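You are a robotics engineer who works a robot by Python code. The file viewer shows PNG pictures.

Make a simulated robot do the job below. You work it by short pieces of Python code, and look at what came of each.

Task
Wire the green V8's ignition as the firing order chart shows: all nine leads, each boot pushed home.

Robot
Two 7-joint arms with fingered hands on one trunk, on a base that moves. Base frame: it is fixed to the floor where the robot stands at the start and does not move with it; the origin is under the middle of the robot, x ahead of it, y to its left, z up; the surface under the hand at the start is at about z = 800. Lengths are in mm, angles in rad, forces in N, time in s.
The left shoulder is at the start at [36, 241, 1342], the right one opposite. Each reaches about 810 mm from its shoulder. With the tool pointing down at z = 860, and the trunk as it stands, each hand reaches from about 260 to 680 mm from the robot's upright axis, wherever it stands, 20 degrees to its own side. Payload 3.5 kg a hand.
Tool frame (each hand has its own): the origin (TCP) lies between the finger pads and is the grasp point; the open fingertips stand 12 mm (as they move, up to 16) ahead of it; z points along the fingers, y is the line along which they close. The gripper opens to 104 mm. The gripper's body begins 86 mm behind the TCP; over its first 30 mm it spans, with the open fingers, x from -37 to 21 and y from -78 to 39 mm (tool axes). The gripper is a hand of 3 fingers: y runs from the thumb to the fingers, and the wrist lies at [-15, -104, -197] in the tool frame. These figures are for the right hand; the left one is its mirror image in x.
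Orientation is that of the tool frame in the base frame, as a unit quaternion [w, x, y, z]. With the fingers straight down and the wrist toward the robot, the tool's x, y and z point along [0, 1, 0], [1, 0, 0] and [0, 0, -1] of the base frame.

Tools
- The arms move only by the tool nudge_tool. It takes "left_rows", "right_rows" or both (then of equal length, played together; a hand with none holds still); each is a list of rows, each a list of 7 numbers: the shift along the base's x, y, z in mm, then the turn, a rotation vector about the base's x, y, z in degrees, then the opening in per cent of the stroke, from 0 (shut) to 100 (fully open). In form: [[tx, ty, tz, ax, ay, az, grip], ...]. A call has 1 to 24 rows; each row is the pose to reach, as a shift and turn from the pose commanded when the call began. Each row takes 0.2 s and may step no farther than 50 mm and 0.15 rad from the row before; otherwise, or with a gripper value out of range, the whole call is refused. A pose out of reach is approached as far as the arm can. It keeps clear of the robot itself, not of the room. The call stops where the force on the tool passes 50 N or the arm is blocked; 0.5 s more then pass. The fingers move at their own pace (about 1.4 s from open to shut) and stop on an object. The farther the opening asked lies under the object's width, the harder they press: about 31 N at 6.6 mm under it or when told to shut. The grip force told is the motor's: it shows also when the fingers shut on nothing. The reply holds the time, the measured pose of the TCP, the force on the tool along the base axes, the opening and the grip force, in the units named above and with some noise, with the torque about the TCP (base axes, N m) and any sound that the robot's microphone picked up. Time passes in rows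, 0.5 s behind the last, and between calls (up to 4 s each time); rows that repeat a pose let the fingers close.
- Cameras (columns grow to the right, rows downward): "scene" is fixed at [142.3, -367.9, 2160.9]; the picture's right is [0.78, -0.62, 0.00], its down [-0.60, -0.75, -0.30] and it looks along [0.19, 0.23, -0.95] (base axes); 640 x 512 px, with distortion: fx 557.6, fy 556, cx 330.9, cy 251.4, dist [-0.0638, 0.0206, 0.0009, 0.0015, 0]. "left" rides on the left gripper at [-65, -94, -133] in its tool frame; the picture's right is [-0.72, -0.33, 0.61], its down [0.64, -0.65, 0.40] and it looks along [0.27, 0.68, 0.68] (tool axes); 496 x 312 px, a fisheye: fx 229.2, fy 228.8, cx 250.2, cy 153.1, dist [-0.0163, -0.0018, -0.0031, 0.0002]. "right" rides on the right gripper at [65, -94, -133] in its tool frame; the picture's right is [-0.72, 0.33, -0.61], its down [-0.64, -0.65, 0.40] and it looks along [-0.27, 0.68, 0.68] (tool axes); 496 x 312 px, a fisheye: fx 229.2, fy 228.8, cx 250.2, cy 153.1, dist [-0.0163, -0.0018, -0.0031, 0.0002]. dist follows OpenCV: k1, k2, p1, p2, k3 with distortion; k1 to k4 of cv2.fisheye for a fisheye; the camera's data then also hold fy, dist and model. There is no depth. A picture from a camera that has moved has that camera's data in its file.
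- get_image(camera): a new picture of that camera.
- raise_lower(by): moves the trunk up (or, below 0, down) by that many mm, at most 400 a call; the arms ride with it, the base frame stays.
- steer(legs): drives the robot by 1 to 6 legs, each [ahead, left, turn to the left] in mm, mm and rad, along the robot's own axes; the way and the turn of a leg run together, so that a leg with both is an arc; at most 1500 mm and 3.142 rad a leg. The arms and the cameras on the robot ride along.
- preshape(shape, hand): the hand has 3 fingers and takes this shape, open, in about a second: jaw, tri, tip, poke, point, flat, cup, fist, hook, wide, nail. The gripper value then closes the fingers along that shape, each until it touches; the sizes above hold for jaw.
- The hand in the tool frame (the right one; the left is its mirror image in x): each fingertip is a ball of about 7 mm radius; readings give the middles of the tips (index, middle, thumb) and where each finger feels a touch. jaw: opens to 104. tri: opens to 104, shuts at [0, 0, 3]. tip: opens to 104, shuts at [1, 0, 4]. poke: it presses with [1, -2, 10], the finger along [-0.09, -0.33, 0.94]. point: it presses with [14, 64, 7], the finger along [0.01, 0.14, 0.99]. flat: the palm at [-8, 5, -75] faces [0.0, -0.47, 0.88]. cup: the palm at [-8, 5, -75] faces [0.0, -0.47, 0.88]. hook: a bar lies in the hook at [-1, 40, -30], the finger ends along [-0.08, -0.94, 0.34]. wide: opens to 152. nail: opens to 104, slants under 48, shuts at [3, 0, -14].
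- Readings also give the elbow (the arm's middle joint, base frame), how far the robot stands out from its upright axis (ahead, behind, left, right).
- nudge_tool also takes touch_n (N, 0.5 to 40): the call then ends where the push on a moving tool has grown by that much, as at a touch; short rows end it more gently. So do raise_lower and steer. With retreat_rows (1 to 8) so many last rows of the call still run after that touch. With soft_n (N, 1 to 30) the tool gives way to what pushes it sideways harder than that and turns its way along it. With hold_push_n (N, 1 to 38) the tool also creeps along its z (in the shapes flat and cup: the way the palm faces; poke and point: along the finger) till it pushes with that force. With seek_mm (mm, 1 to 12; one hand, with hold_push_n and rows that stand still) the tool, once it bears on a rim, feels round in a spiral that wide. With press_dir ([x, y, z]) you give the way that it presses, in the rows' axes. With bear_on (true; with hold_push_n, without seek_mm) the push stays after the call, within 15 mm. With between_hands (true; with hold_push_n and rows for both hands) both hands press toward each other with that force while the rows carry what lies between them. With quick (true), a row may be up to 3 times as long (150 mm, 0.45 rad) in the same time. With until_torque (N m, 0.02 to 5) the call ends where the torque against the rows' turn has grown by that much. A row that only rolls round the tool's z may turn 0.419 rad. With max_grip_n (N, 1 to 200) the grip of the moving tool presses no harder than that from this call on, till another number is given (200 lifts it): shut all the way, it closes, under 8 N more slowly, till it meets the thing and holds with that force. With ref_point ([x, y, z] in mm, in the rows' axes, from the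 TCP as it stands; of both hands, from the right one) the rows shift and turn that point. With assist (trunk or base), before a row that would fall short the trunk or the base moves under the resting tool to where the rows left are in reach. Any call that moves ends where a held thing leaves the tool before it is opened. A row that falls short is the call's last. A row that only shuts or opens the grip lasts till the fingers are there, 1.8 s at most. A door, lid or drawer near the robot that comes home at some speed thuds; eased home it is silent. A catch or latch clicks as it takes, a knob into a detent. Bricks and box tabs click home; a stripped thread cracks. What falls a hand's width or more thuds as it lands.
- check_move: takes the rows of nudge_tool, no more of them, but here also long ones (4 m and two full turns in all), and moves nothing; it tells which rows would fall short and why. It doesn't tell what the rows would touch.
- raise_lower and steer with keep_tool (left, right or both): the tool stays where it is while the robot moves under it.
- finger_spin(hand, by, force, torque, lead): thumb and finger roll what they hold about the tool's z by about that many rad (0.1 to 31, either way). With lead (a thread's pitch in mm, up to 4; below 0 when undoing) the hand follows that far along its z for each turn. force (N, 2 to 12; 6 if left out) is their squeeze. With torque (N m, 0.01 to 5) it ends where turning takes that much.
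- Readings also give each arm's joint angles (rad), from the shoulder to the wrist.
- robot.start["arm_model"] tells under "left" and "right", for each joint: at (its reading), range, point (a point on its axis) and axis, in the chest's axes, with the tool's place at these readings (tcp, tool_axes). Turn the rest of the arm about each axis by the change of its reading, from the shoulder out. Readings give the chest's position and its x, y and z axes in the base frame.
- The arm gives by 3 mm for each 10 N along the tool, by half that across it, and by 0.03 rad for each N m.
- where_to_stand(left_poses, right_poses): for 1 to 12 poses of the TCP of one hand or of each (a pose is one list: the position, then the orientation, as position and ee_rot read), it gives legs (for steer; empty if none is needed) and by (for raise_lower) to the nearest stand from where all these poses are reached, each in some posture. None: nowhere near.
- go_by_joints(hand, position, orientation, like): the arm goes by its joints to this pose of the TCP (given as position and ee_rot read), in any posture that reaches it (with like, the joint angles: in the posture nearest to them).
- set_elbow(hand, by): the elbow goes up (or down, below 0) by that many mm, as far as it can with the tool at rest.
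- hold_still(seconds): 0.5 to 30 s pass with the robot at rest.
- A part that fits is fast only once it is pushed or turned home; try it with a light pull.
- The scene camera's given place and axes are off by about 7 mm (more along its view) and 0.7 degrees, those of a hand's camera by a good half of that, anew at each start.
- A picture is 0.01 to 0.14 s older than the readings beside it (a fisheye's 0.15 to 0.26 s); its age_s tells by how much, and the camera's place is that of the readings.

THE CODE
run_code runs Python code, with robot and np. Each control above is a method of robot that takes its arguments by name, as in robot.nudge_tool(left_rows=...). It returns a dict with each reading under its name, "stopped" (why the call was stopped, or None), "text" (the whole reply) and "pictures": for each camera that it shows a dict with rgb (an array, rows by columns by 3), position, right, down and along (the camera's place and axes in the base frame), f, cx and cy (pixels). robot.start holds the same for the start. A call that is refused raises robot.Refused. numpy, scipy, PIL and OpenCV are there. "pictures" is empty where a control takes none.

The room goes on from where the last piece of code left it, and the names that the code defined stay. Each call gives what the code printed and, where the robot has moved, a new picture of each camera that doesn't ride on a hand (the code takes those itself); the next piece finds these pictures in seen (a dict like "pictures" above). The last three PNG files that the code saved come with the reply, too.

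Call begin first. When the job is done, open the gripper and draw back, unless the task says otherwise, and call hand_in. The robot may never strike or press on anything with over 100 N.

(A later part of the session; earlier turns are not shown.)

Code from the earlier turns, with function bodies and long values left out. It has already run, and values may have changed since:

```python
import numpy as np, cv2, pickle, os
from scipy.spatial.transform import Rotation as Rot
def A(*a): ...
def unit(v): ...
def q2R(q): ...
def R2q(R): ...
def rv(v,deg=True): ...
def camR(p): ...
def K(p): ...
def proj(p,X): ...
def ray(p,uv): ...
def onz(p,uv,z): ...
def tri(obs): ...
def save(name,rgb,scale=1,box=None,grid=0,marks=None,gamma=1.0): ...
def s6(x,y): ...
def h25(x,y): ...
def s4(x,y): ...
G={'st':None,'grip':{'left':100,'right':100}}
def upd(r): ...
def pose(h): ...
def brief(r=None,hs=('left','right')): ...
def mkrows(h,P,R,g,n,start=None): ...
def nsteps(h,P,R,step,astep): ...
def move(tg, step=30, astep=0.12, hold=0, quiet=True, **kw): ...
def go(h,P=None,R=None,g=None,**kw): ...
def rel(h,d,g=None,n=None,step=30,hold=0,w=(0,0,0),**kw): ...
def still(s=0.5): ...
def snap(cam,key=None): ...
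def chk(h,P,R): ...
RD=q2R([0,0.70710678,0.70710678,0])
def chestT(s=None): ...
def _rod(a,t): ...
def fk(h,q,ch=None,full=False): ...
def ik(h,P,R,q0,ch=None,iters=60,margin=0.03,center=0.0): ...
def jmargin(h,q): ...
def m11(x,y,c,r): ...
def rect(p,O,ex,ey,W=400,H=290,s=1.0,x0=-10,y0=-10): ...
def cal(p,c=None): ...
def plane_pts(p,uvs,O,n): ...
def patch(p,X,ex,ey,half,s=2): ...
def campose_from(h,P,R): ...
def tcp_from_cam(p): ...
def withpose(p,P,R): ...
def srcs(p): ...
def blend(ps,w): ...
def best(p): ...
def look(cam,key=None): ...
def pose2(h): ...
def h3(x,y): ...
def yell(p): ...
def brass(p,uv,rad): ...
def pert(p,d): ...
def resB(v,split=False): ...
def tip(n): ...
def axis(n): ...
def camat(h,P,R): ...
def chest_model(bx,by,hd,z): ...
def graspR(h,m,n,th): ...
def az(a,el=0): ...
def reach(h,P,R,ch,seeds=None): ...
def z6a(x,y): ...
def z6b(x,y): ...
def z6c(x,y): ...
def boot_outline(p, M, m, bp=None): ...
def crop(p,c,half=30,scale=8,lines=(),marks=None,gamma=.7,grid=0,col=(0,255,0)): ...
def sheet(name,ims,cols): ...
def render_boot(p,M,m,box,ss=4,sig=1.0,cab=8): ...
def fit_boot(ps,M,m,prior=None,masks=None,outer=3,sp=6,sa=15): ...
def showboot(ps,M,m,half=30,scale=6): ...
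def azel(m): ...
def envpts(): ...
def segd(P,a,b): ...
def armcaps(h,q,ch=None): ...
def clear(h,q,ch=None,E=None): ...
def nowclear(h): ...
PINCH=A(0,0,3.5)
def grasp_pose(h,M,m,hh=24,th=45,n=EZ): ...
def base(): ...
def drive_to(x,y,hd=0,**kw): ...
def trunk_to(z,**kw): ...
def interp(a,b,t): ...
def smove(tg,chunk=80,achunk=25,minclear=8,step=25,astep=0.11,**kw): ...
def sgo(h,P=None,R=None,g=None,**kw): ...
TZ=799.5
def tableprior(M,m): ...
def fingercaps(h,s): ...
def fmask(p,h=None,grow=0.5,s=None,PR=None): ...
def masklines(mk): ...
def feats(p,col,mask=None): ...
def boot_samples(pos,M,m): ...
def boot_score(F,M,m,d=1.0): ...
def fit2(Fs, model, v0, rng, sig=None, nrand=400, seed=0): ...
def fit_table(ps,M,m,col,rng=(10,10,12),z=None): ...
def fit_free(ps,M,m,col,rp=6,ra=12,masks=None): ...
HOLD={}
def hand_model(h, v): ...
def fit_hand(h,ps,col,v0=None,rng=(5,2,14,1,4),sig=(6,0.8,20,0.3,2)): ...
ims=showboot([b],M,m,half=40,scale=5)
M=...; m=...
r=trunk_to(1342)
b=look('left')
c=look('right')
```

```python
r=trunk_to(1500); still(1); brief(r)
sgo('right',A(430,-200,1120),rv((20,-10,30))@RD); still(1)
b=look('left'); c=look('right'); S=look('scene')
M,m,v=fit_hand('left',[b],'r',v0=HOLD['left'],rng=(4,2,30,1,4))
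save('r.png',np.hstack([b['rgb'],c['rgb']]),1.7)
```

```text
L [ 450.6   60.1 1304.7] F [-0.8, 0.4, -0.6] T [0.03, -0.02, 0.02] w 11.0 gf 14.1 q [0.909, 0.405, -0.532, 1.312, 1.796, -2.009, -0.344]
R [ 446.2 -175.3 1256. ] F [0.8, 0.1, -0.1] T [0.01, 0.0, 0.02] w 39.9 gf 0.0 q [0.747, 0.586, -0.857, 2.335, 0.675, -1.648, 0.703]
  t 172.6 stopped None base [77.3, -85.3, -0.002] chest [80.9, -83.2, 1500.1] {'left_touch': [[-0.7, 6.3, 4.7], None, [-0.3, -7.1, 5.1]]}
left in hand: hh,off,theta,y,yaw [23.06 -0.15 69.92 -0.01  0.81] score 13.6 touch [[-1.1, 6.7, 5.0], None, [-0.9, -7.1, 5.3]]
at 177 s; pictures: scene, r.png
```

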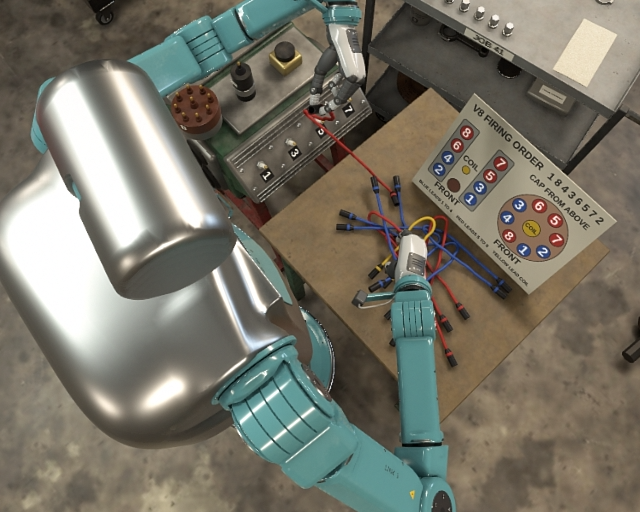

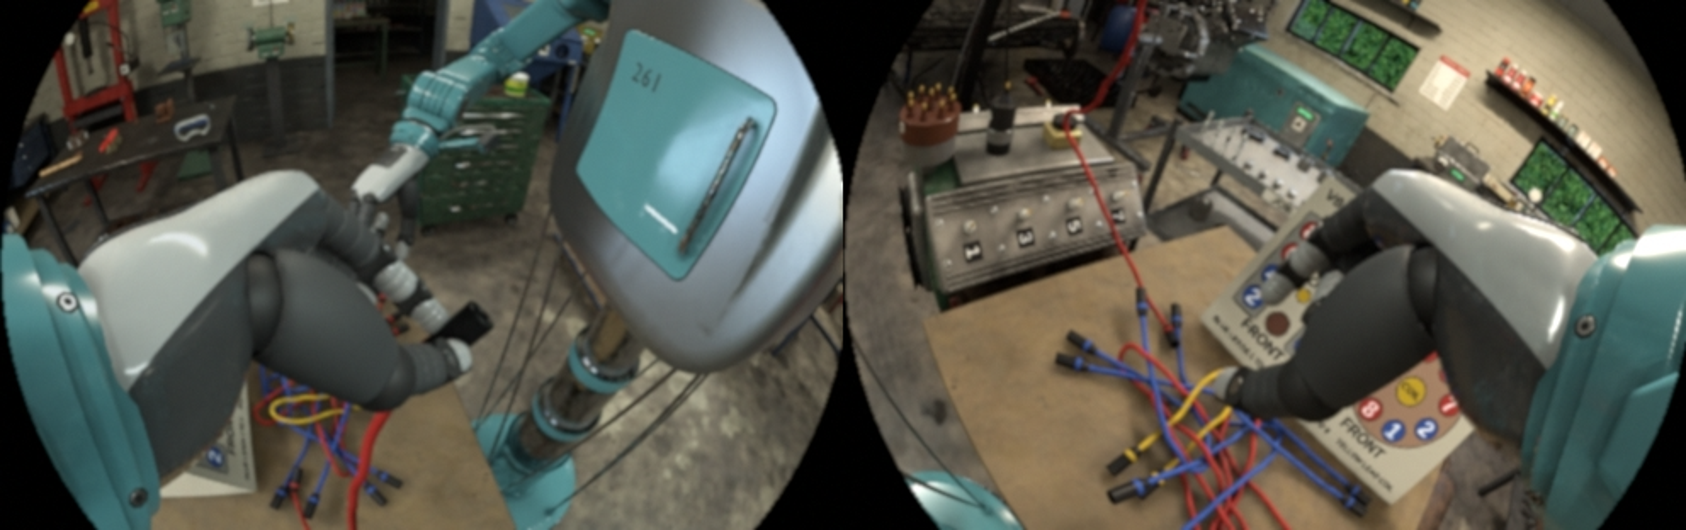

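```python
upd(robot.preshape(shape='jaw',hand='right')); G['grip']['right']=45
r=trunk_to(1560); 
sgo('left',A(400,30,1440),None,step=15); brief()
sgo('right',A(440,-230,1100),rv((25,-10,30))@RD); still(2)
c=look('right'); S=look('scene')
save('r.png',c['rgb'],3,grid=20); save('s.png',S['rgb'],5,(260,60,460,260),grid=10)
```

```text
STOPPED: stopped in row 1 (left hand): the held thing left the tool; the commanded pose is now the measured one
  off left 46.9 mm 0.1 deg
ABORT []
L [ 450.3   58.8 1365.1] F [0.1, 1.0, 0.2] T [0.01, 0.0, -0.03] w 0.0 gf 21.4 q [0.915, 0.403, -0.534, 1.302, 1.798, -2.011, -0.346]
R [ 432.2 -199.5 1181.1] F [-0.3, 0.1, 0.6] T [0.0, -0.02, -0.02] w 97.2 gf 0.1 q [0.113, 0.826, -0.705, 2.147, 0.562, -0.675, 0.501]
  t 180.8 stopped stopped in row 1 (left hand): the held thing left the tool; the commanded pose is now the measured one base [77.3, -85.3, -0.002] chest [79.1, -84.9, 1558.7] {"left joints allow a turn about the tool's z of": [0.524, -3.142], 'heard': 'thud, thud', 'stopped in row 1 (left hand)': 'the held thing left the tool; the commanded pose is now the measured one'}
at 185 s; pictures: scene, r.png, s.png
```

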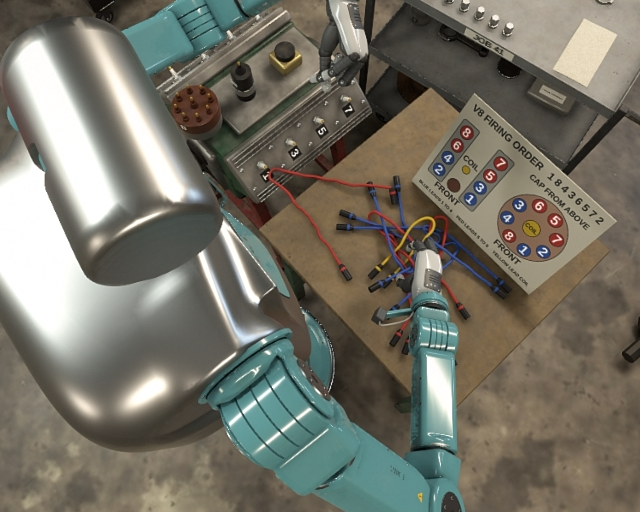

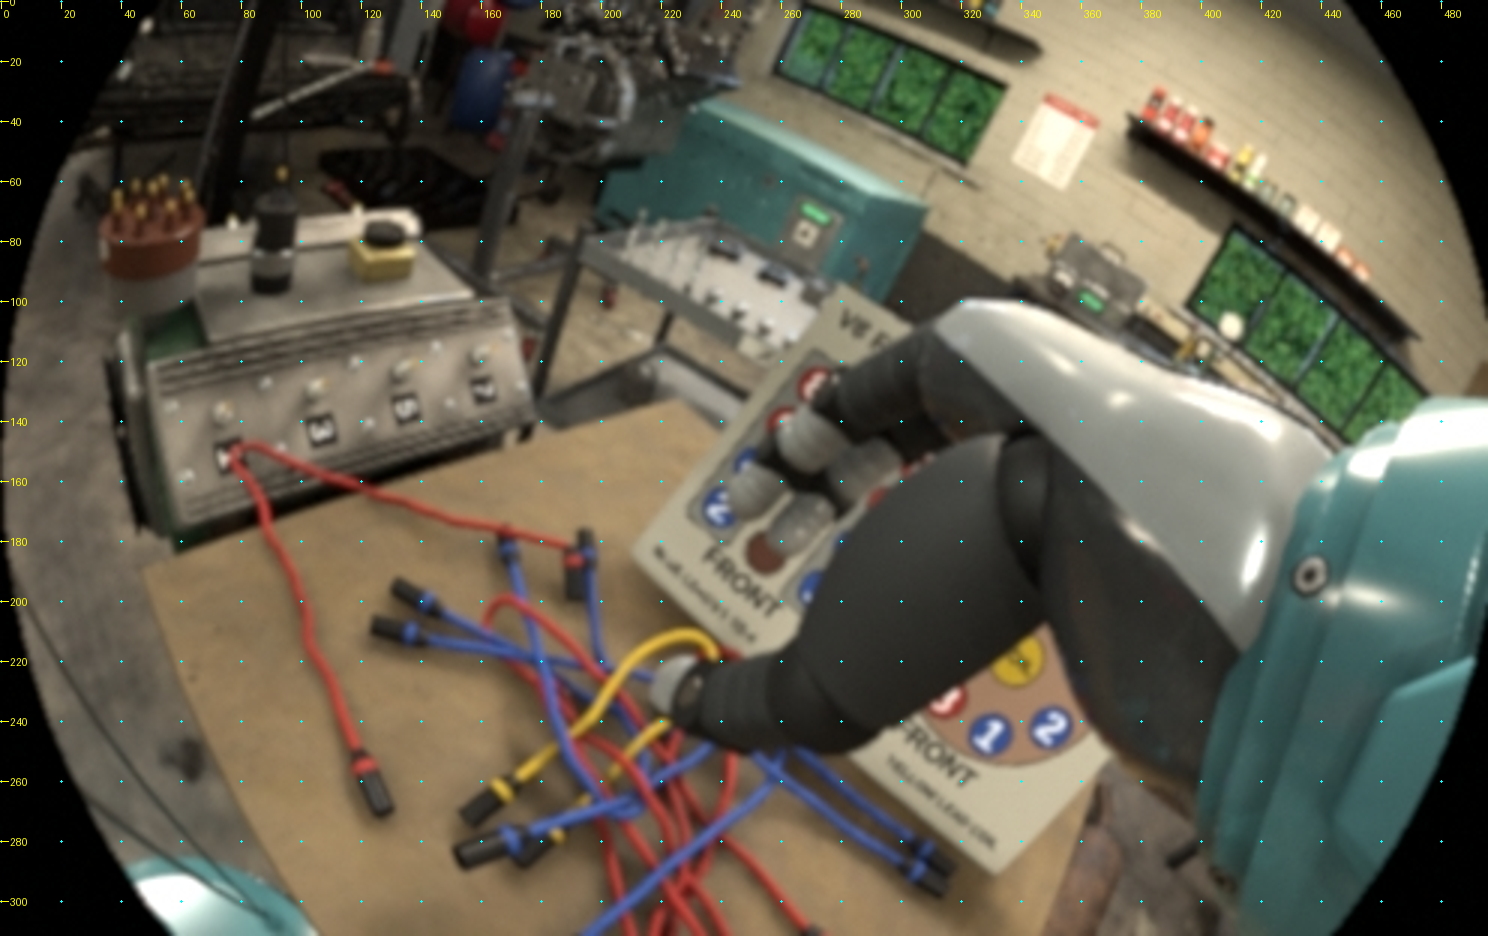

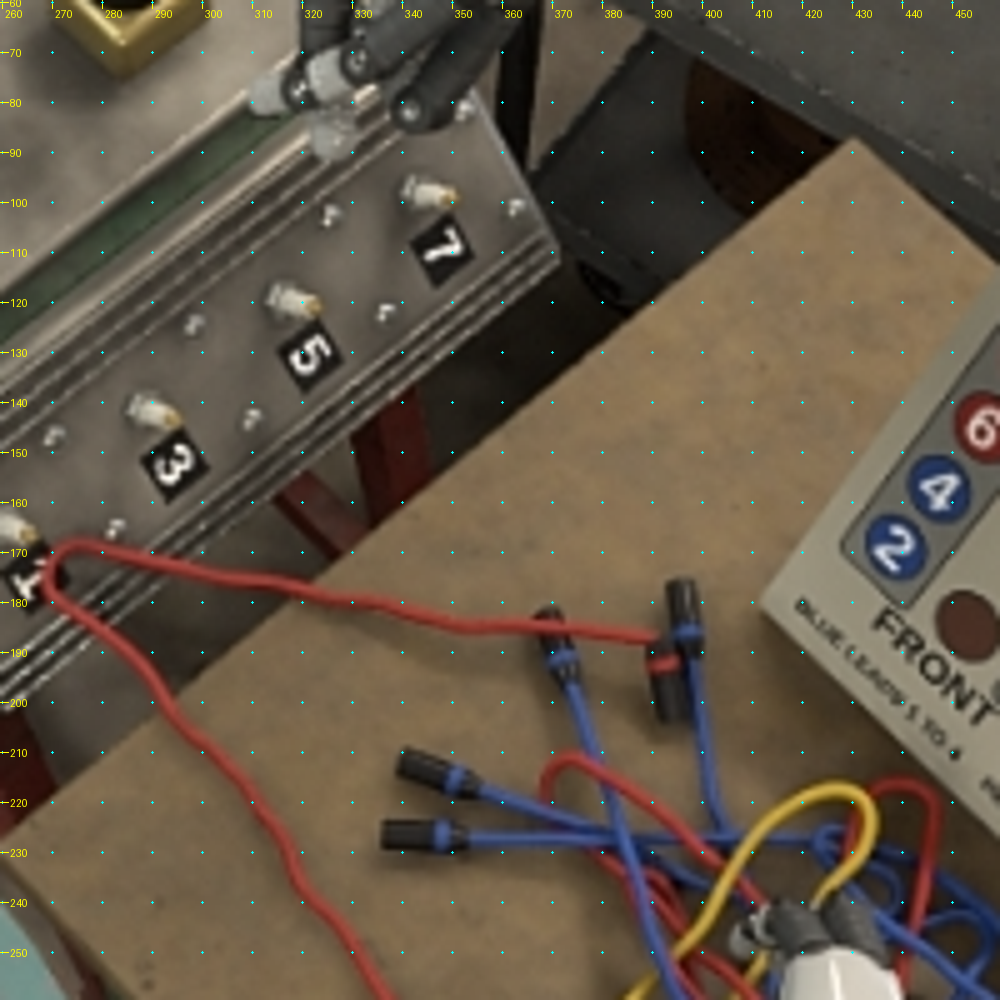

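```python
LOG=['first red lead slipped out of the left tip pinch from about 0.55 m and fell on the table (two thuds)']
upd(robot.preshape(shape='jaw',hand='left')); G['grip']['left']=35
Mr=onz(c,h3(385,812),TZ+8); Nr=onz(c,h3(362,755),TZ+8); print(Mr,azel(unit(Mr-Nr)))
M,m,s=fit_table([c],Mr,Mr-Nr,'r'); print(M,azel(m),s)
Pg,Rg=grasp_pose('left',M,m,hh=20,th=65)
sgo('right',A(440,-400,1200),RD)
sgo('left',A(430,20,1250),Rg); brief()
trunk_to(1280); brief()
sgo('left',Pg+A(0,0,70)-m*30,Rg); still(); b=look('left')
M,m,s=fit_table([b],M,m,'r'); print(M,azel(m),s)
sheet('a.png',showboot([c,b],M,m),2); save('l.png',b['rgb'],2)
```

```text
[ 385.13 -132.5   807.5 ] (260.6, 0.0)
[ 385.02 -132.27  807.5 ] (263.9, -1.5) 22.613027549270367
  off right 4.3 mm 0.4 deg
L [ 428.8   20.1 1247.9] F [0.2, -0.7, 0.1] T [0.02, 0.01, 0.0] w 35.5 gf 0.0 q [0.239, 0.695, -0.623, 2.361, 0.496, -1.299, 1.016]
R [ 438.4 -399.4 1198.4] F [-0.1, 0.2, 0.1] T [0.01, -0.02, 0.0] w 46.3 gf 0.1 q [-0.051, 1.091, -0.358, 2.257, 0.475, -1.131, 0.862]
  t 194.3 stopped None base [77.2, -85.3, -0.002] chest [77.8, -84.1, 1560.0] {"left joints allow a turn about the tool's z of": [4.014, -0.698]}
L [430.3  21.9 971.9] F [0.1, 0.5, 0.0] T [0.02, 0.03, 0.01] w 35.5 gf 0.0 q [0.164, 0.611, -0.51, 2.457, 0.443, -1.386, 0.93]
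R [ 439.2 -399.4  918. ] F [-0.1, -0.1, -0.3] T [0.01, 0.01, -0.02] w 46.3 gf 0.1 q [-0.182, 1.03, -0.168, 2.342, 0.443, -1.162, 0.799]
  t 198.2 stopped None base [77.3, -85.3, -0.002] chest [105.3, -83.7, 1278.2] {}
[ 384.44 -131.39  807.5 ] (263.3, -1.5) 23.872129518370876
at 201 s; pictures: scene, a.png, l.png
```

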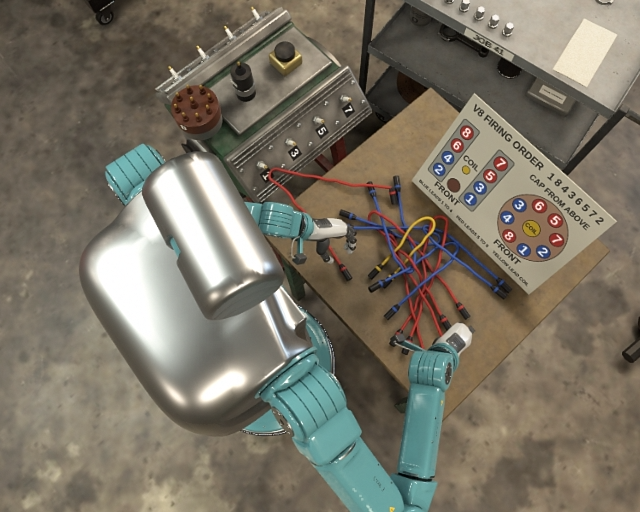

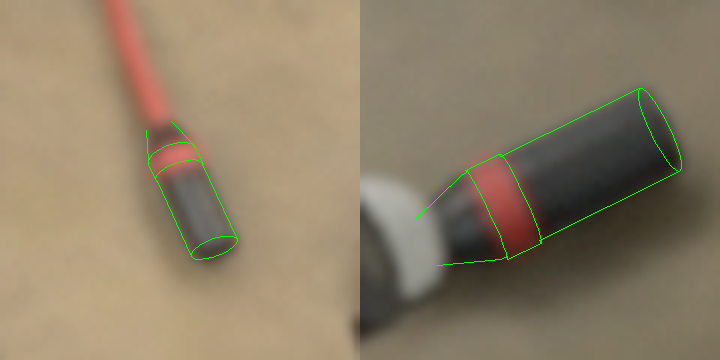

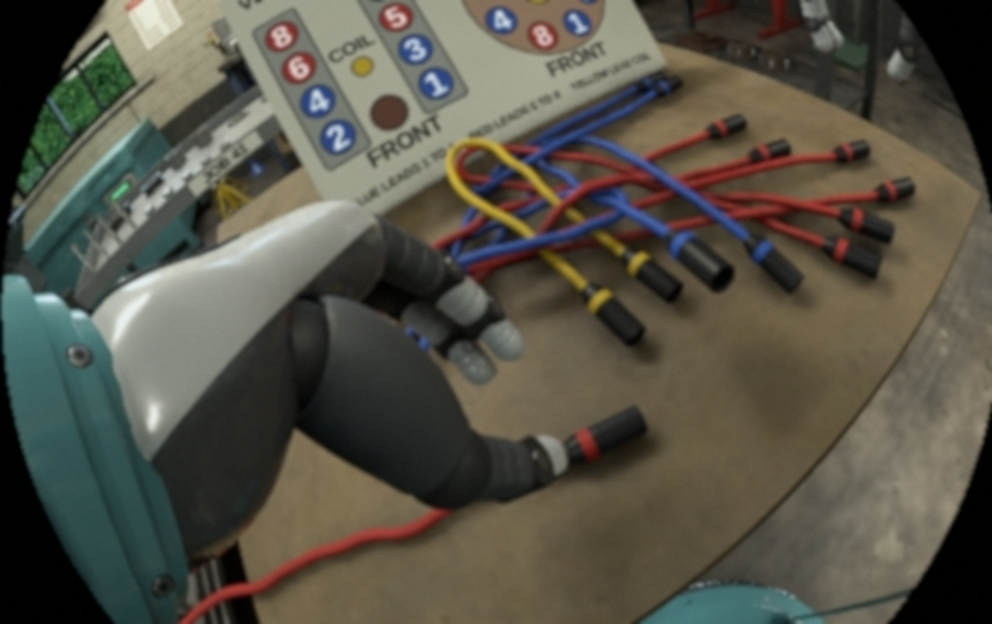

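```python
def fine(h,P,R,tol=0.8,n=2):
    for i in range(n):
        p,Rr=pose2(h); d=P-p; w=np.degrees(Rot.from_matrix(R@Rr.T).as_rotvec())
        if np.linalg.norm(d)<tol and np.linalg.norm(w)<0.5: break
        rel(h,d,w=w)
def grab_table(h,M,m,hh=19,th=65,g=28):
    Pg,Rg=grasp_pose(h,M,m,hh=hh,th=th)
    go(h,Pg+A(0,0,25),Rg,g=g); fine(h,Pg+A(0,0,22),Rg)
    r=rel(h,Pg-pose2(h)[0]-A(0,0,1),n=8,touch_n=2.5); print('above aim',pose2(h)[0]-Pg,r.get(h+'_touch'))
    if r['stopped']: rel(h,(0,0,0.5))
    r=rel(h,(0,0,0),g=0,hold=2); print('w',r[h+'_grip_width'],'gf',r[h+'_grip_force'],r[h+'_fingertips'],r.get(h+'_touch'),r[h+'_contact_force'])
    r=rel(h,(0,0,20),n=4,hold=2); print('w',r[h+'_grip_width'],'gf',r[h+'_grip_force'],r[h+'_fingertips'],r.get(h+'_touch'),r[h+'_contact_force'])
grab_table('left',M,m)
b=look('left'); M,m,v=fit_hand('left',[b],'r',v0=(19,0,65,0,0),rng=(4,5,15,2,10),sig=(6,3,20,.7,6))
sheet('a.png',showboot([b],M,m,40,8)+[crop(b,proj(b,M-m*22)[0],40,8)],2)
```

```text
STOPPED: stopped in row 8 (left hand): the force on the tool changed by as much as was asked; the commanded pose now lies on the row's line, as far along as the tool got
above aim [-0.94  1.47  5.39] [None, [15.8, 20.4, 11.6], None]
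w 5.9 gf 29.6 [[-6.4, 6.0, 3.6], [9.5, 13.2, 5.0], [-0.9, -8.6, 2.5]] [[-5.9, 5.1, 9.0], [10.8, 8.3, 5.3], [-0.5, -5.2, 3.6]] [-0.6, 0.2, 4.1]
STOPPED: stopped in row 5 (left hand): the held thing left the tool; the commanded pose is now the measured one
w 0.0 gf 26.8 [[-5.5, 4.7, 4.7], [11.5, 4.6, 4.6], [-0.4, -4.8, 3.5]] None [0.5, 0.4, -0.5]
left in hand: hh,off,theta,y,yaw [13.04  1.21 70.72  0.11  1.84] score 5.0 touch None
at 209 s; pictures: scene, a.png
```

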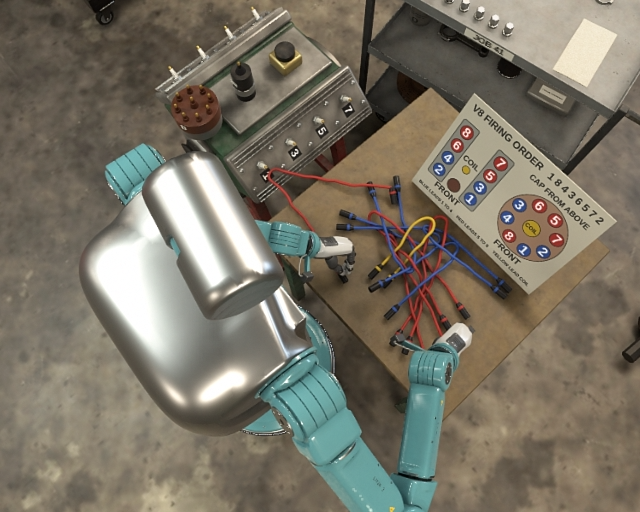

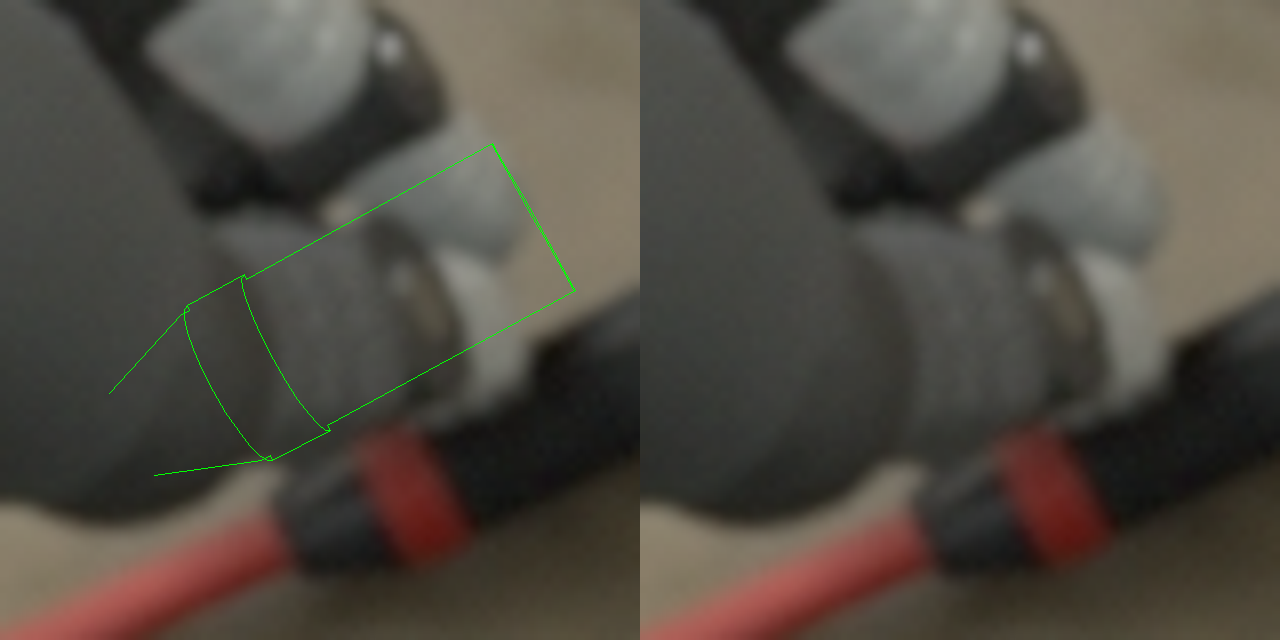

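```python
Mo,mo=A(384.4,-131.4,807.5),az(263.3)
Pg,Rg=grasp_pose('left',Mo,mo,hh=19,th=90)
rel('left',(0,0,20),g=35)
sgo('left',Pg+A(0,0,70)-mo*30,Rg); still(); b=look('left')
M,m,s=fit_table([b],Mo,mo,'r',rng=(12,12,20)); print(M,azel(m),s); ims=showboot([b],M,m,40,5)
grab_table('left',M,az(azel(m)[0]),hh=18,th=90)
b=look('left'); M,m,v=fit_hand('left',[b],'r',v0=(18,0,90,0,0),rng=(4,3,10,2,10),sig=(6,2,20,.7,6))
sheet('a.png',ims+showboot([b],M,m,40,5)+[crop(b,proj(b,M-m*22)[0],40,5)],3)
```

```text
[ 372.43 -131.37  807.5 ] (264.5, -1.5) 25.942654127426866
STOPPED: stopped in row 8 (left hand): the force on the tool changed by as much as was asked; the commanded pose now lies on the row's line, as far along as the tool got
above aim [-0.7   1.39  1.13] [None, None, [-3.9, -26.4, 11.9]]
w 11.6 gf 31.0 [[-5.9, 9.7, 3.9], [11.2, 12.1, 2.6], [0.6, -15.6, 3.2]] [[-5.7, 5.0, 3.8], [10.8, 7.4, 2.5], [0.2, -10.1, 1.7]] [0.5, 0.5, -0.6]
w 8.5 gf 31.3 [[-4.9, 9.4, 3.7], [13.2, 12.2, 3.5], [1.0, -13.2, 1.7]] [[-4.4, 5.4, 4.3], [11.9, 6.6, 3.0], [-0.4, -8.9, 1.6]] [1.0, -0.2, -0.3]
left in hand: hh,off,theta,y,yaw [18.27 -1.11 75.39 -0.15 -0.2 ] score 15.5 touch [[-4.4, 5.4, 4.3], [11.9, 6.6, 3.0], [-0.4, -8.9, 1.6]]
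at 220 s; pictures: scene, a.png
```

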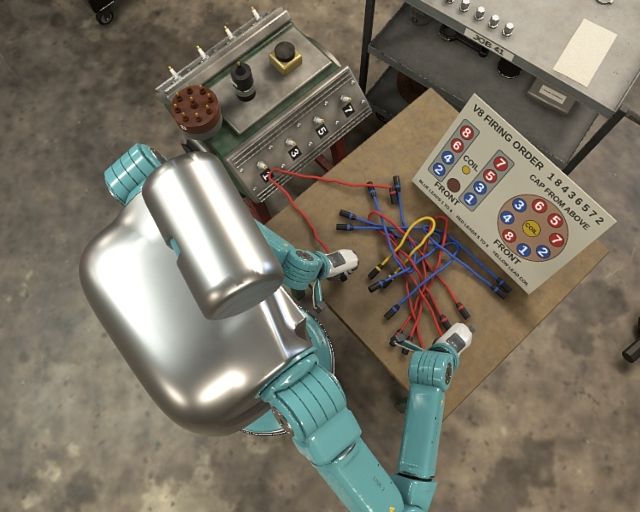

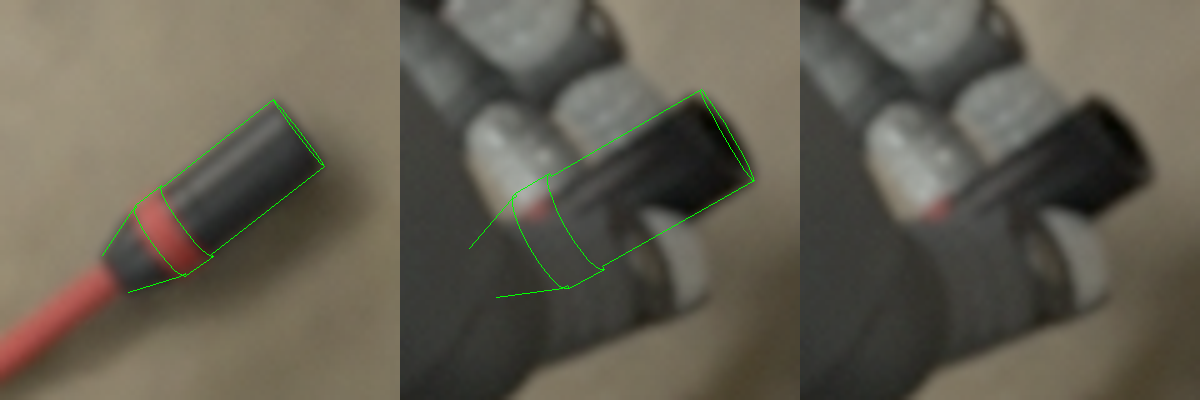

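```python
def gripinfo(h):
    r=G['st']; print(h,'w',r[h+'_grip_width'],'gf',r[h+'_grip_force'],'tips',r[h+'_fingertips'],'touch',r.get(h+'_touch'))
def to_tool(h,M,m,PR=None):
    P,R=PR or pose2(h); return (M-P)@R,m@R
def vparams(h,Mt,mt):
    sx=1 if h=='right' else -1; th=np.degrees(np.arctan2(sx*mt[0],mt[2])); yw=np.degrees(np.arcsin(mt[1])); hh=(Mt-PINCH)@mt; C=Mt-mt*hh-PINCH
    t=np.radians(th); return A(hh,C@A(sx*np.cos(t),0,-np.sin(t)),th,C[1],yw)
sgo('left',A(440,-100,920),None,step=12); still(1); gripinfo('left')
Pv=A(470,-300,900); Rv=rv((30,0,15))@RD
print(proj(camat('right',Pv,Rv),pose2('left')[0]))
sgo('right',Pv,Rv); still(1)
b=look('left'); c=look('right'); gripinfo('left')
Mt,mt=hand_model('left',(18,0,88,-1.5,-7)); M=b['P']+b['R']@Mt; m=b['R']@mt
M,m,s=fit_free([b,c],M,m,'r',rp=3,ra=10,masks=[fmask(b,grow=0),None]); print(s,vparams('left',*to_tool('left',M,m,(b['P'],b['R']))))
sheet('a.png',showboot([b,c],M,m,35,7),2); save('r.png',c['rgb'],2)
```

```text
left w 8.4 gf 30.5 tips [[-4.9, 9.4, 3.7], [13.2, 12.2, 3.5], [-0.5, -14.2, 1.9]] touch [[-4.3, 5.8, 3.6], [11.6, 6.7, 3.3], [0.4, -8.7, 2.6]]
[[85.72 91.77]]
  off right 4.4 mm 0.6 deg
left w 8.6 gf 30.5 tips [[-4.9, 9.4, 3.7], [11.8, 11.3, 3.3], [-0.5, -14.2, 1.9]] touch [[-5.0, 6.7, 3.8], [11.7, 7.4, 3.2], [0.4, -8.1, 1.2]]
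18.66209592590746 [16.75 -2.55 99.58 -0.41 -8.72]
at 227 s; pictures: scene, a.png, r.png
```

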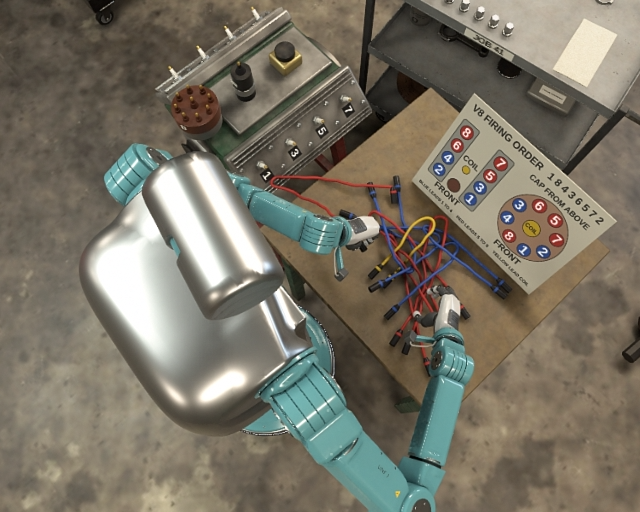

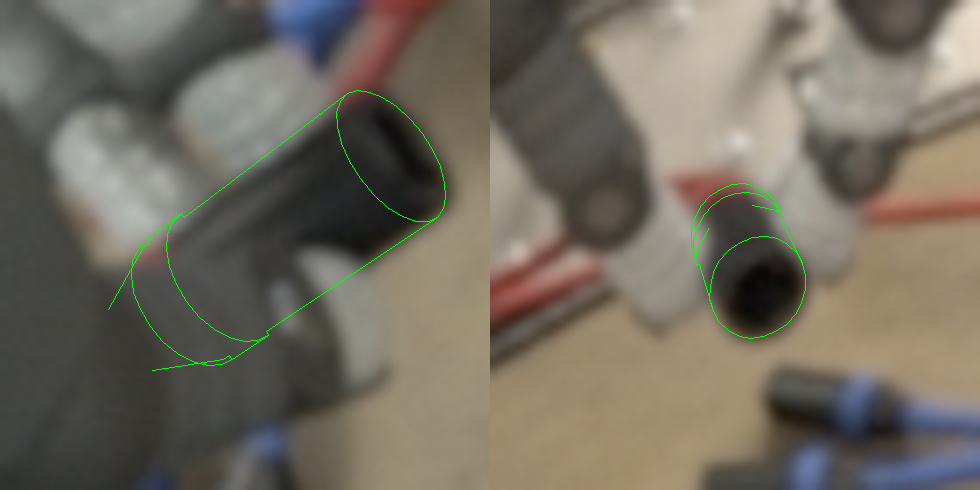

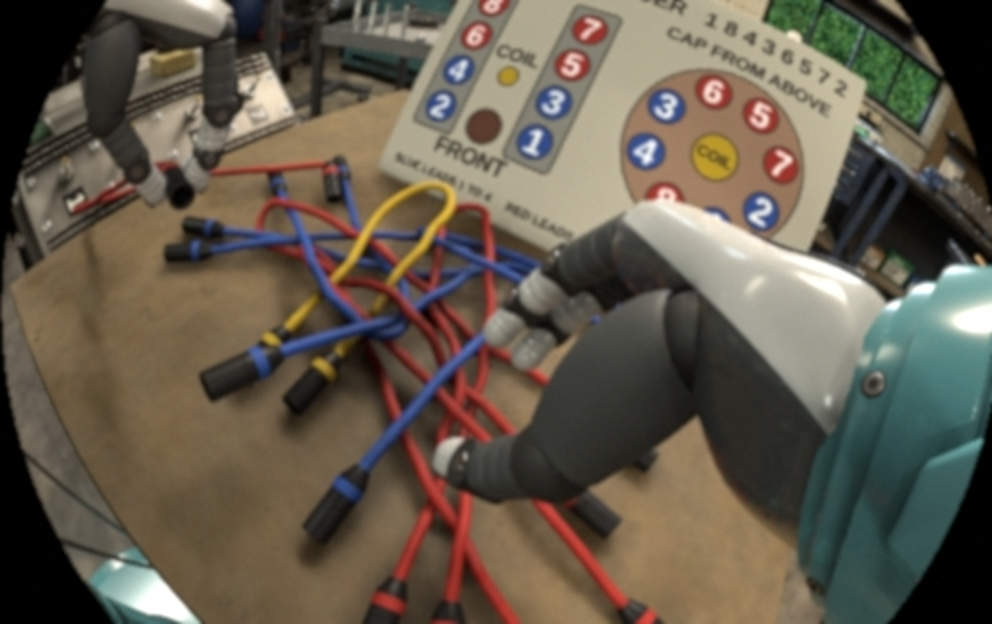

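```python
HOLD['left']=vparams('left',*to_tool('left',M,m,(b['P'],b['R'])))
sgo('right',A(450,-330,920),rv((25,0,20))@RD)
sgo('left',A(470,-20,1020),rv((-35,0,0))@RD,step=12); gripinfo('left')
trunk_to(1450); gripinfo('left')
sgo('left',A(470,20,1380),rv((-65,0,0))@RD,step=12); still(2); gripinfo('left'); brief()
b=look('left'); c=look('right'); S=look('scene')
save('r.png',np.hstack([b['rgb'],c['rgb']]),1.7)
```

```text
off right 4.3 mm 0.4 deg
left w 8.0 gf 30.8 tips [[-4.9, 9.4, 3.7], [11.8, 11.3, 3.3], [1.0, -13.7, 2.3]] touch [[-4.7, 6.2, 4.0], [12.3, 7.3, 4.0], [0.4, -9.1, 2.0]]
left w 8.0 gf 30.7 tips [[-4.9, 9.4, 3.7], [11.8, 11.3, 3.3], [1.0, -13.7, 2.3]] touch [[-5.8, 6.0, 5.0], [12.5, 7.3, 3.8], [0.9, -9.0, 2.3]]
left w 8.0 gf 30.5 tips [[-6.2, 9.3, 4.1], [11.8, 11.3, 3.3], [0.6, -14.6, 2.1]] touch [[-5.1, 5.9, 3.2], [12.1, 7.0, 3.7], [-0.2, -9.0, 2.0]]
L [ 470.1   19.2 1379.2] F [0.1, -0.3, -0.4] T [-0.04, 0.0, 0.01] w 8.0 gf 30.5 q [0.431, 0.401, 0.014, 2.389, 1.101, -1.464, 1.203]
R [ 449.9 -331.4 1095.2] F [-0.3, 0.0, -0.3] T [0.07, -0.04, 0.0] w 46.3 gf 0.0 q [0.04, 1.124, -0.422, 2.019, 1.274, -0.656, 0.225]
  t 240.9 stopped None base [77.3, -85.3, -0.002] chest [82.2, -83.5, 1449.5] {'left_mean force': [0.02, -0.01, -0.71], 'left_touch': [[-5.1, 5.9, 3.2], [12.1, 7.0, 3.7], [-0.2, -9.0, 2.0]], 'right_mean force': [-0.02, -0.07, -0.09]}
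at 241 s; pictures: scene, r.png
```

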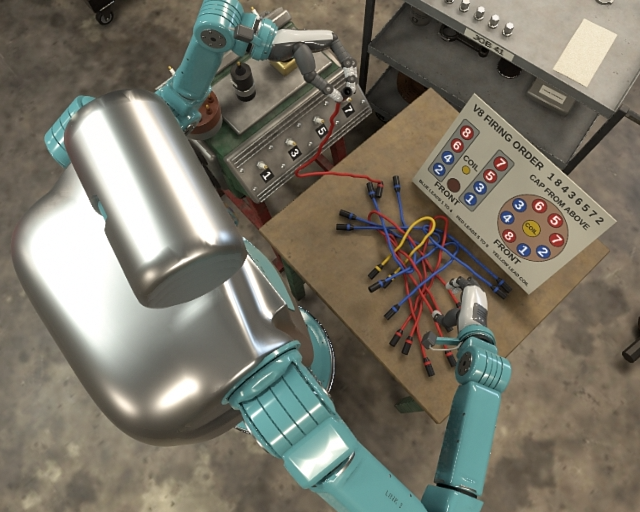

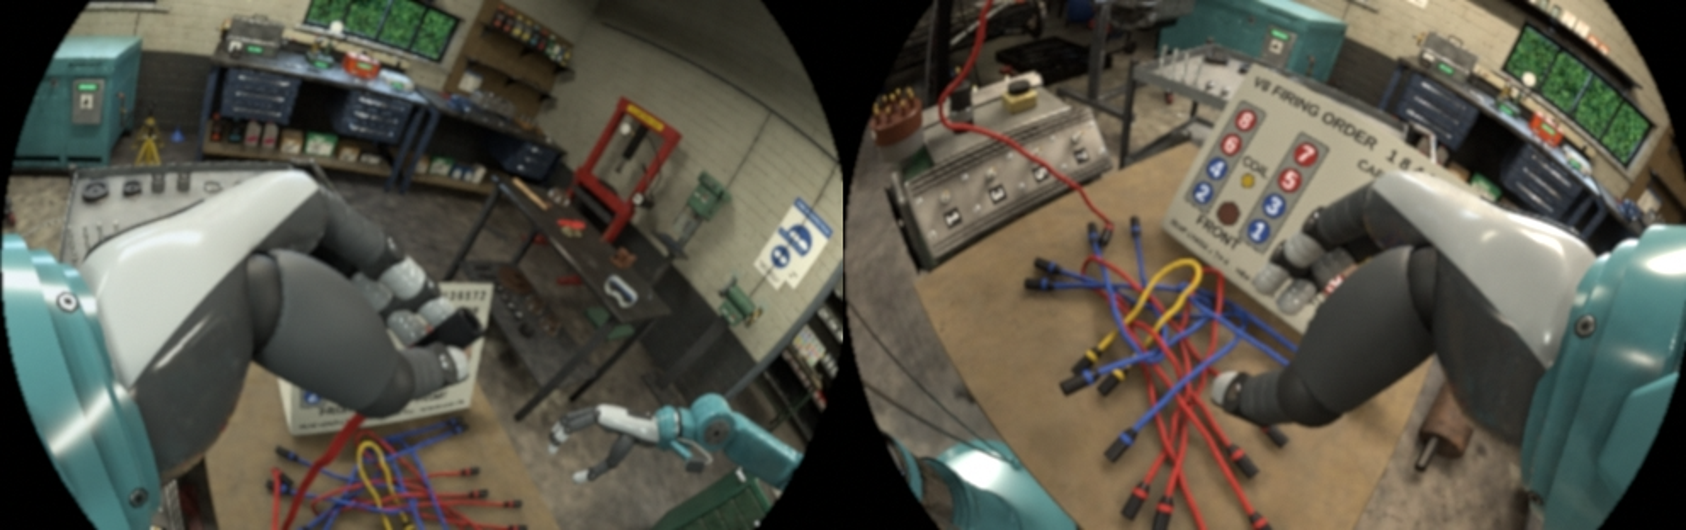

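```python
trunk_to(1520); sgo('left',A(450,20,1530),None,step=12); gripinfo('left')
sgo('right',A(500,-200,1020),rv((25,0,20))@RD); still(3)
c=look('right'); S=look('scene')
save('r.png',c['rgb'],3,grid=20); save('s.png',S['rgb'],5,(270,90,430,230),grid=10)
```

```text
left w 7.9 gf 31.0 tips [[-6.2, 9.3, 4.1], [11.6, 10.9, 2.5], [1.2, -13.7, 2.7]] touch [[-5.9, 5.6, 4.5], [12.4, 7.2, 3.7], [0.5, -9.8, 1.5]]
at 253 s; pictures: scene, r.png, s.png
```

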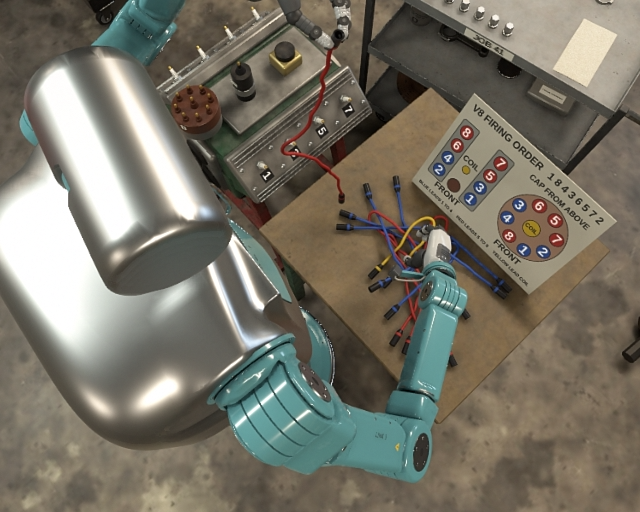

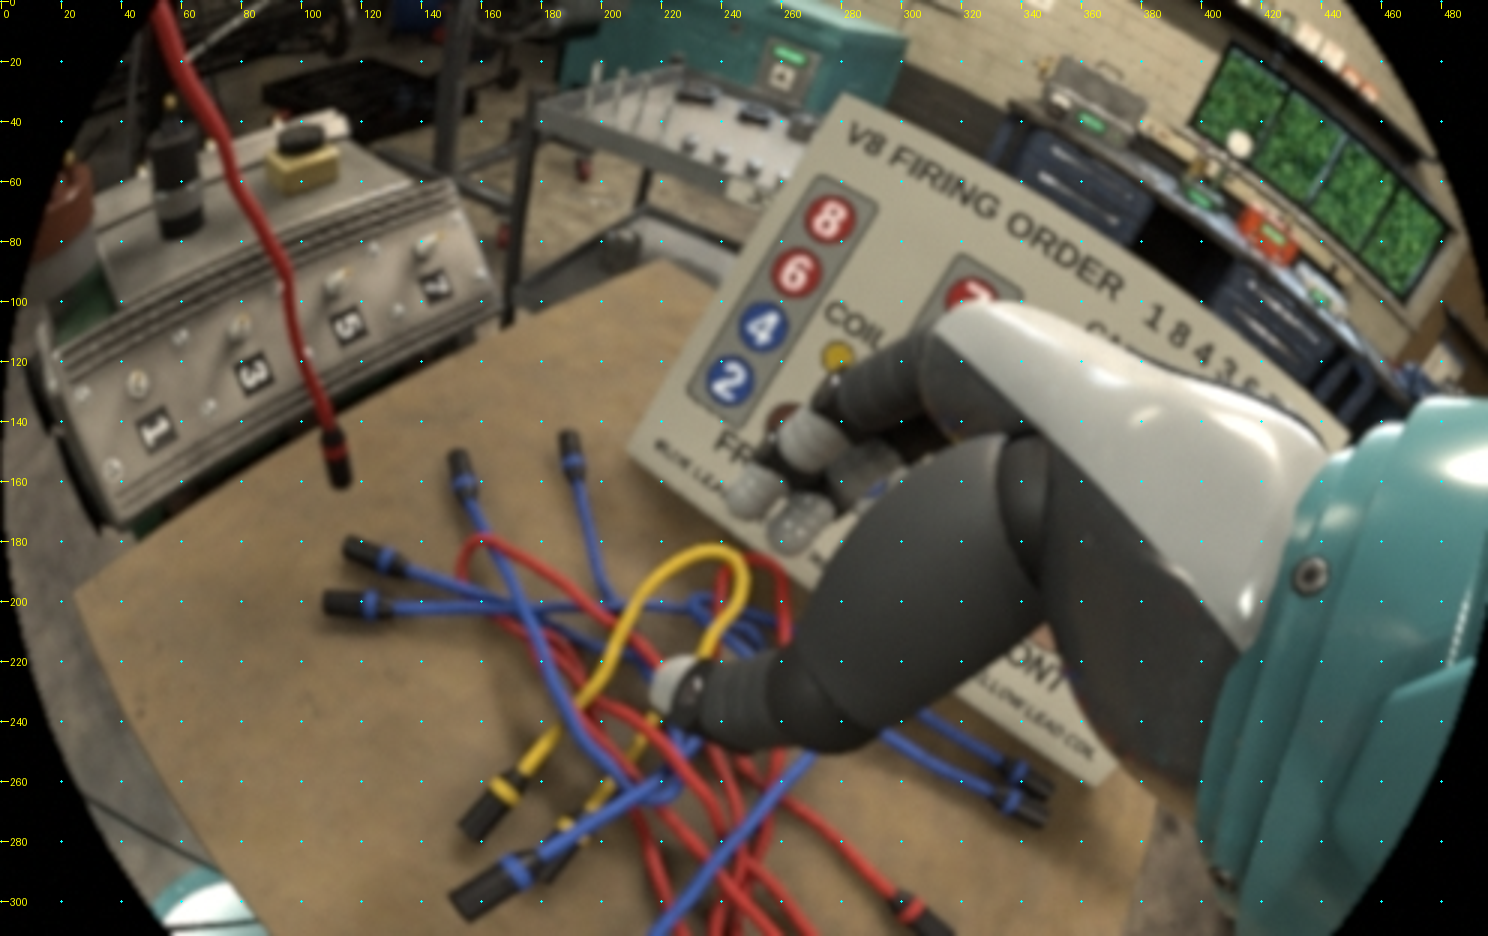

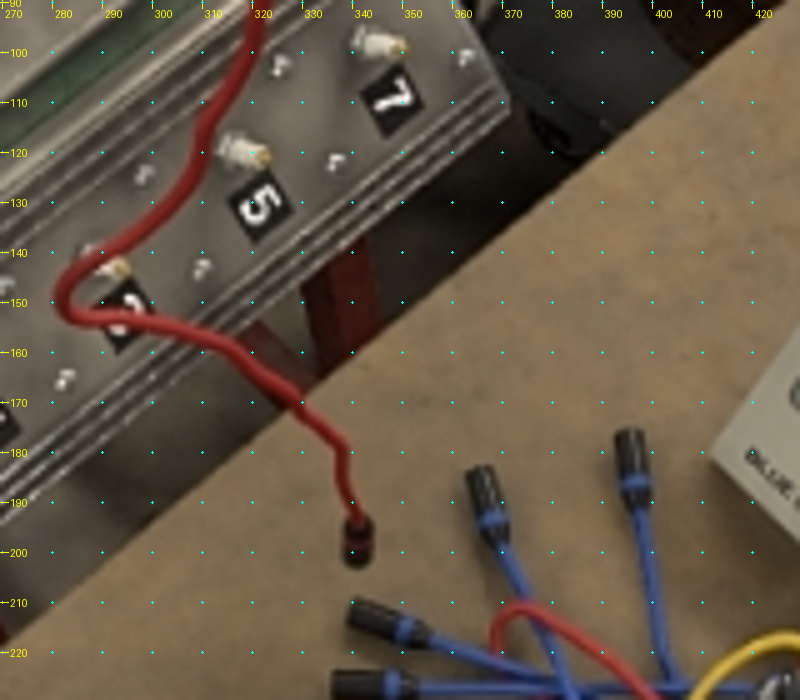

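```python
Mh,e=tri([(c,h3(340,485)),(S,(340.8,201))]); Nh,e2=tri([(c,h3(332,430)),(S,(341,194))]); print(Mh,Nh,e,e2)
for i in range(3):
    c=look('right'); S=look('scene'); M,m,s=fit_free([c,S],Mh,Mh-Nh,'r',rp=8,ra=15); print(M,azel(m),s); still(0.6)
sheet('a.png',showboot([c,S],M,m,20,10),2)
```

```text
[486.35  31.69 851.97] [488.4   33.27 893.61] [[ 0.22 -0.14]
 [-0.28  0.23]] [[-0.06  0.03]
 [ 0.08 -0.05]]
[488.53  33.28 853.65] (62.4, -87.7) 28.4762341887669
[488.34  33.07 854.35] (66.0, -87.2) 28.254509488063693
[488.64  33.47 853.62] (61.5, -87.6) 28.25721760015576
at 255 s; pictures: scene, a.png
```

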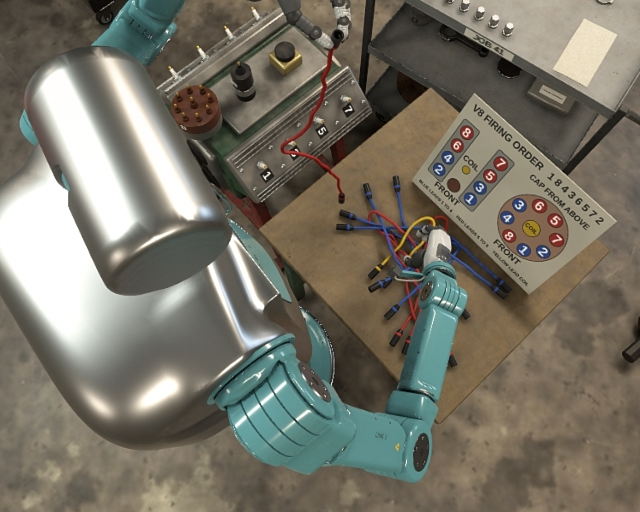

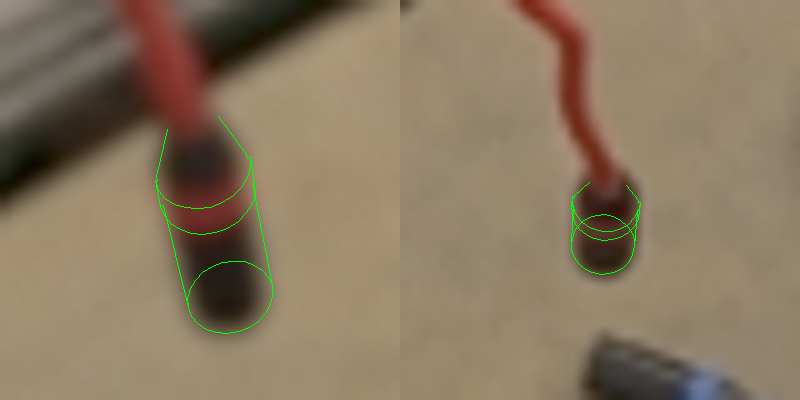

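```python
upd(robot.preshape(shape='tri',hand='right')); G['grip']['right']=42
trunk_to(1470,keep_tool='both'); sgo('left',A(450,0,1620),None,step=12); gripinfo('left')
Mh=M+A(0,-20,90); mh=A(0,0,-1)
Pg,Rg=grasp_pose('right',Mh,mh,hh=25,th=40,n=az(180)); print(Pg,reach('right',Pg,Rg,chestT()))
print(sgo('right',Pg+A(-70,-60,20),Rg)); still(2); v1=look('right'); S=look('scene')
print(sgo('right',Pg+A(-65,25,10),Rg)); still(1); v2=look('right'); brief()
M,m,s=fit_free([v1,v2],Mh,mh,'r',rp=12,ra=8); print(M,azel(m),s)
sheet('a.png',showboot([v1,v2,S],M,m,40,5),3); save('r.png',np.hstack([v1['rgb'],v2['rgb']]),1.7)
```

```text
left w 7.8 gf 31.1 tips [[-6.2, 8.7, 3.8], [11.6, 10.7, 3.1], [0.6, -14.1, 3.3]] touch [[-6.1, 5.3, 3.4], [11.1, 6.3, 4.2], [-0.1, -10.4, 3.3]]
[486.39  13.47 971.3 ] (array([ 0.73,  0.13, -1.65,  1.32, -0.06, -0.54,  0.12]), np.float64(0.5341150934380505))
True
True
L [ 448.3   -2.4 1618.9] F [0.0, 0.1, -0.2] T [0.02, -0.01, -0.04] w 7.8 gf 30.7 q [1.353, 0.574, -0.286, 2.154, 1.386, -1.588, 1.745]
R [422.   35.6 981. ] F [-1.2, 0.1, 0.2] T [-0.02, 0.0, -0.01] w 43.6 gf 0.0 q [0.318, 0.087, -1.253, 1.492, -0.133, -0.677, -0.365]
  t 271.2 stopped None base [77.3, -85.3, -0.002] chest [80.7, -84.5, 1471.7] {'left_mean force': [-0.22, 0.22, -0.7], 'left_touch': [[-5.9, 4.6, 4.0], [11.3, 5.9, 4.1], [-0.8, -10.3, 3.9]], 'right_mean force': [-0.18, 0.04, -0.03]}
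[489.79   8.61 943.27] (57.2, -86.9) 22.4781111016462
at 271 s; pictures: scene, a.png, r.png
```

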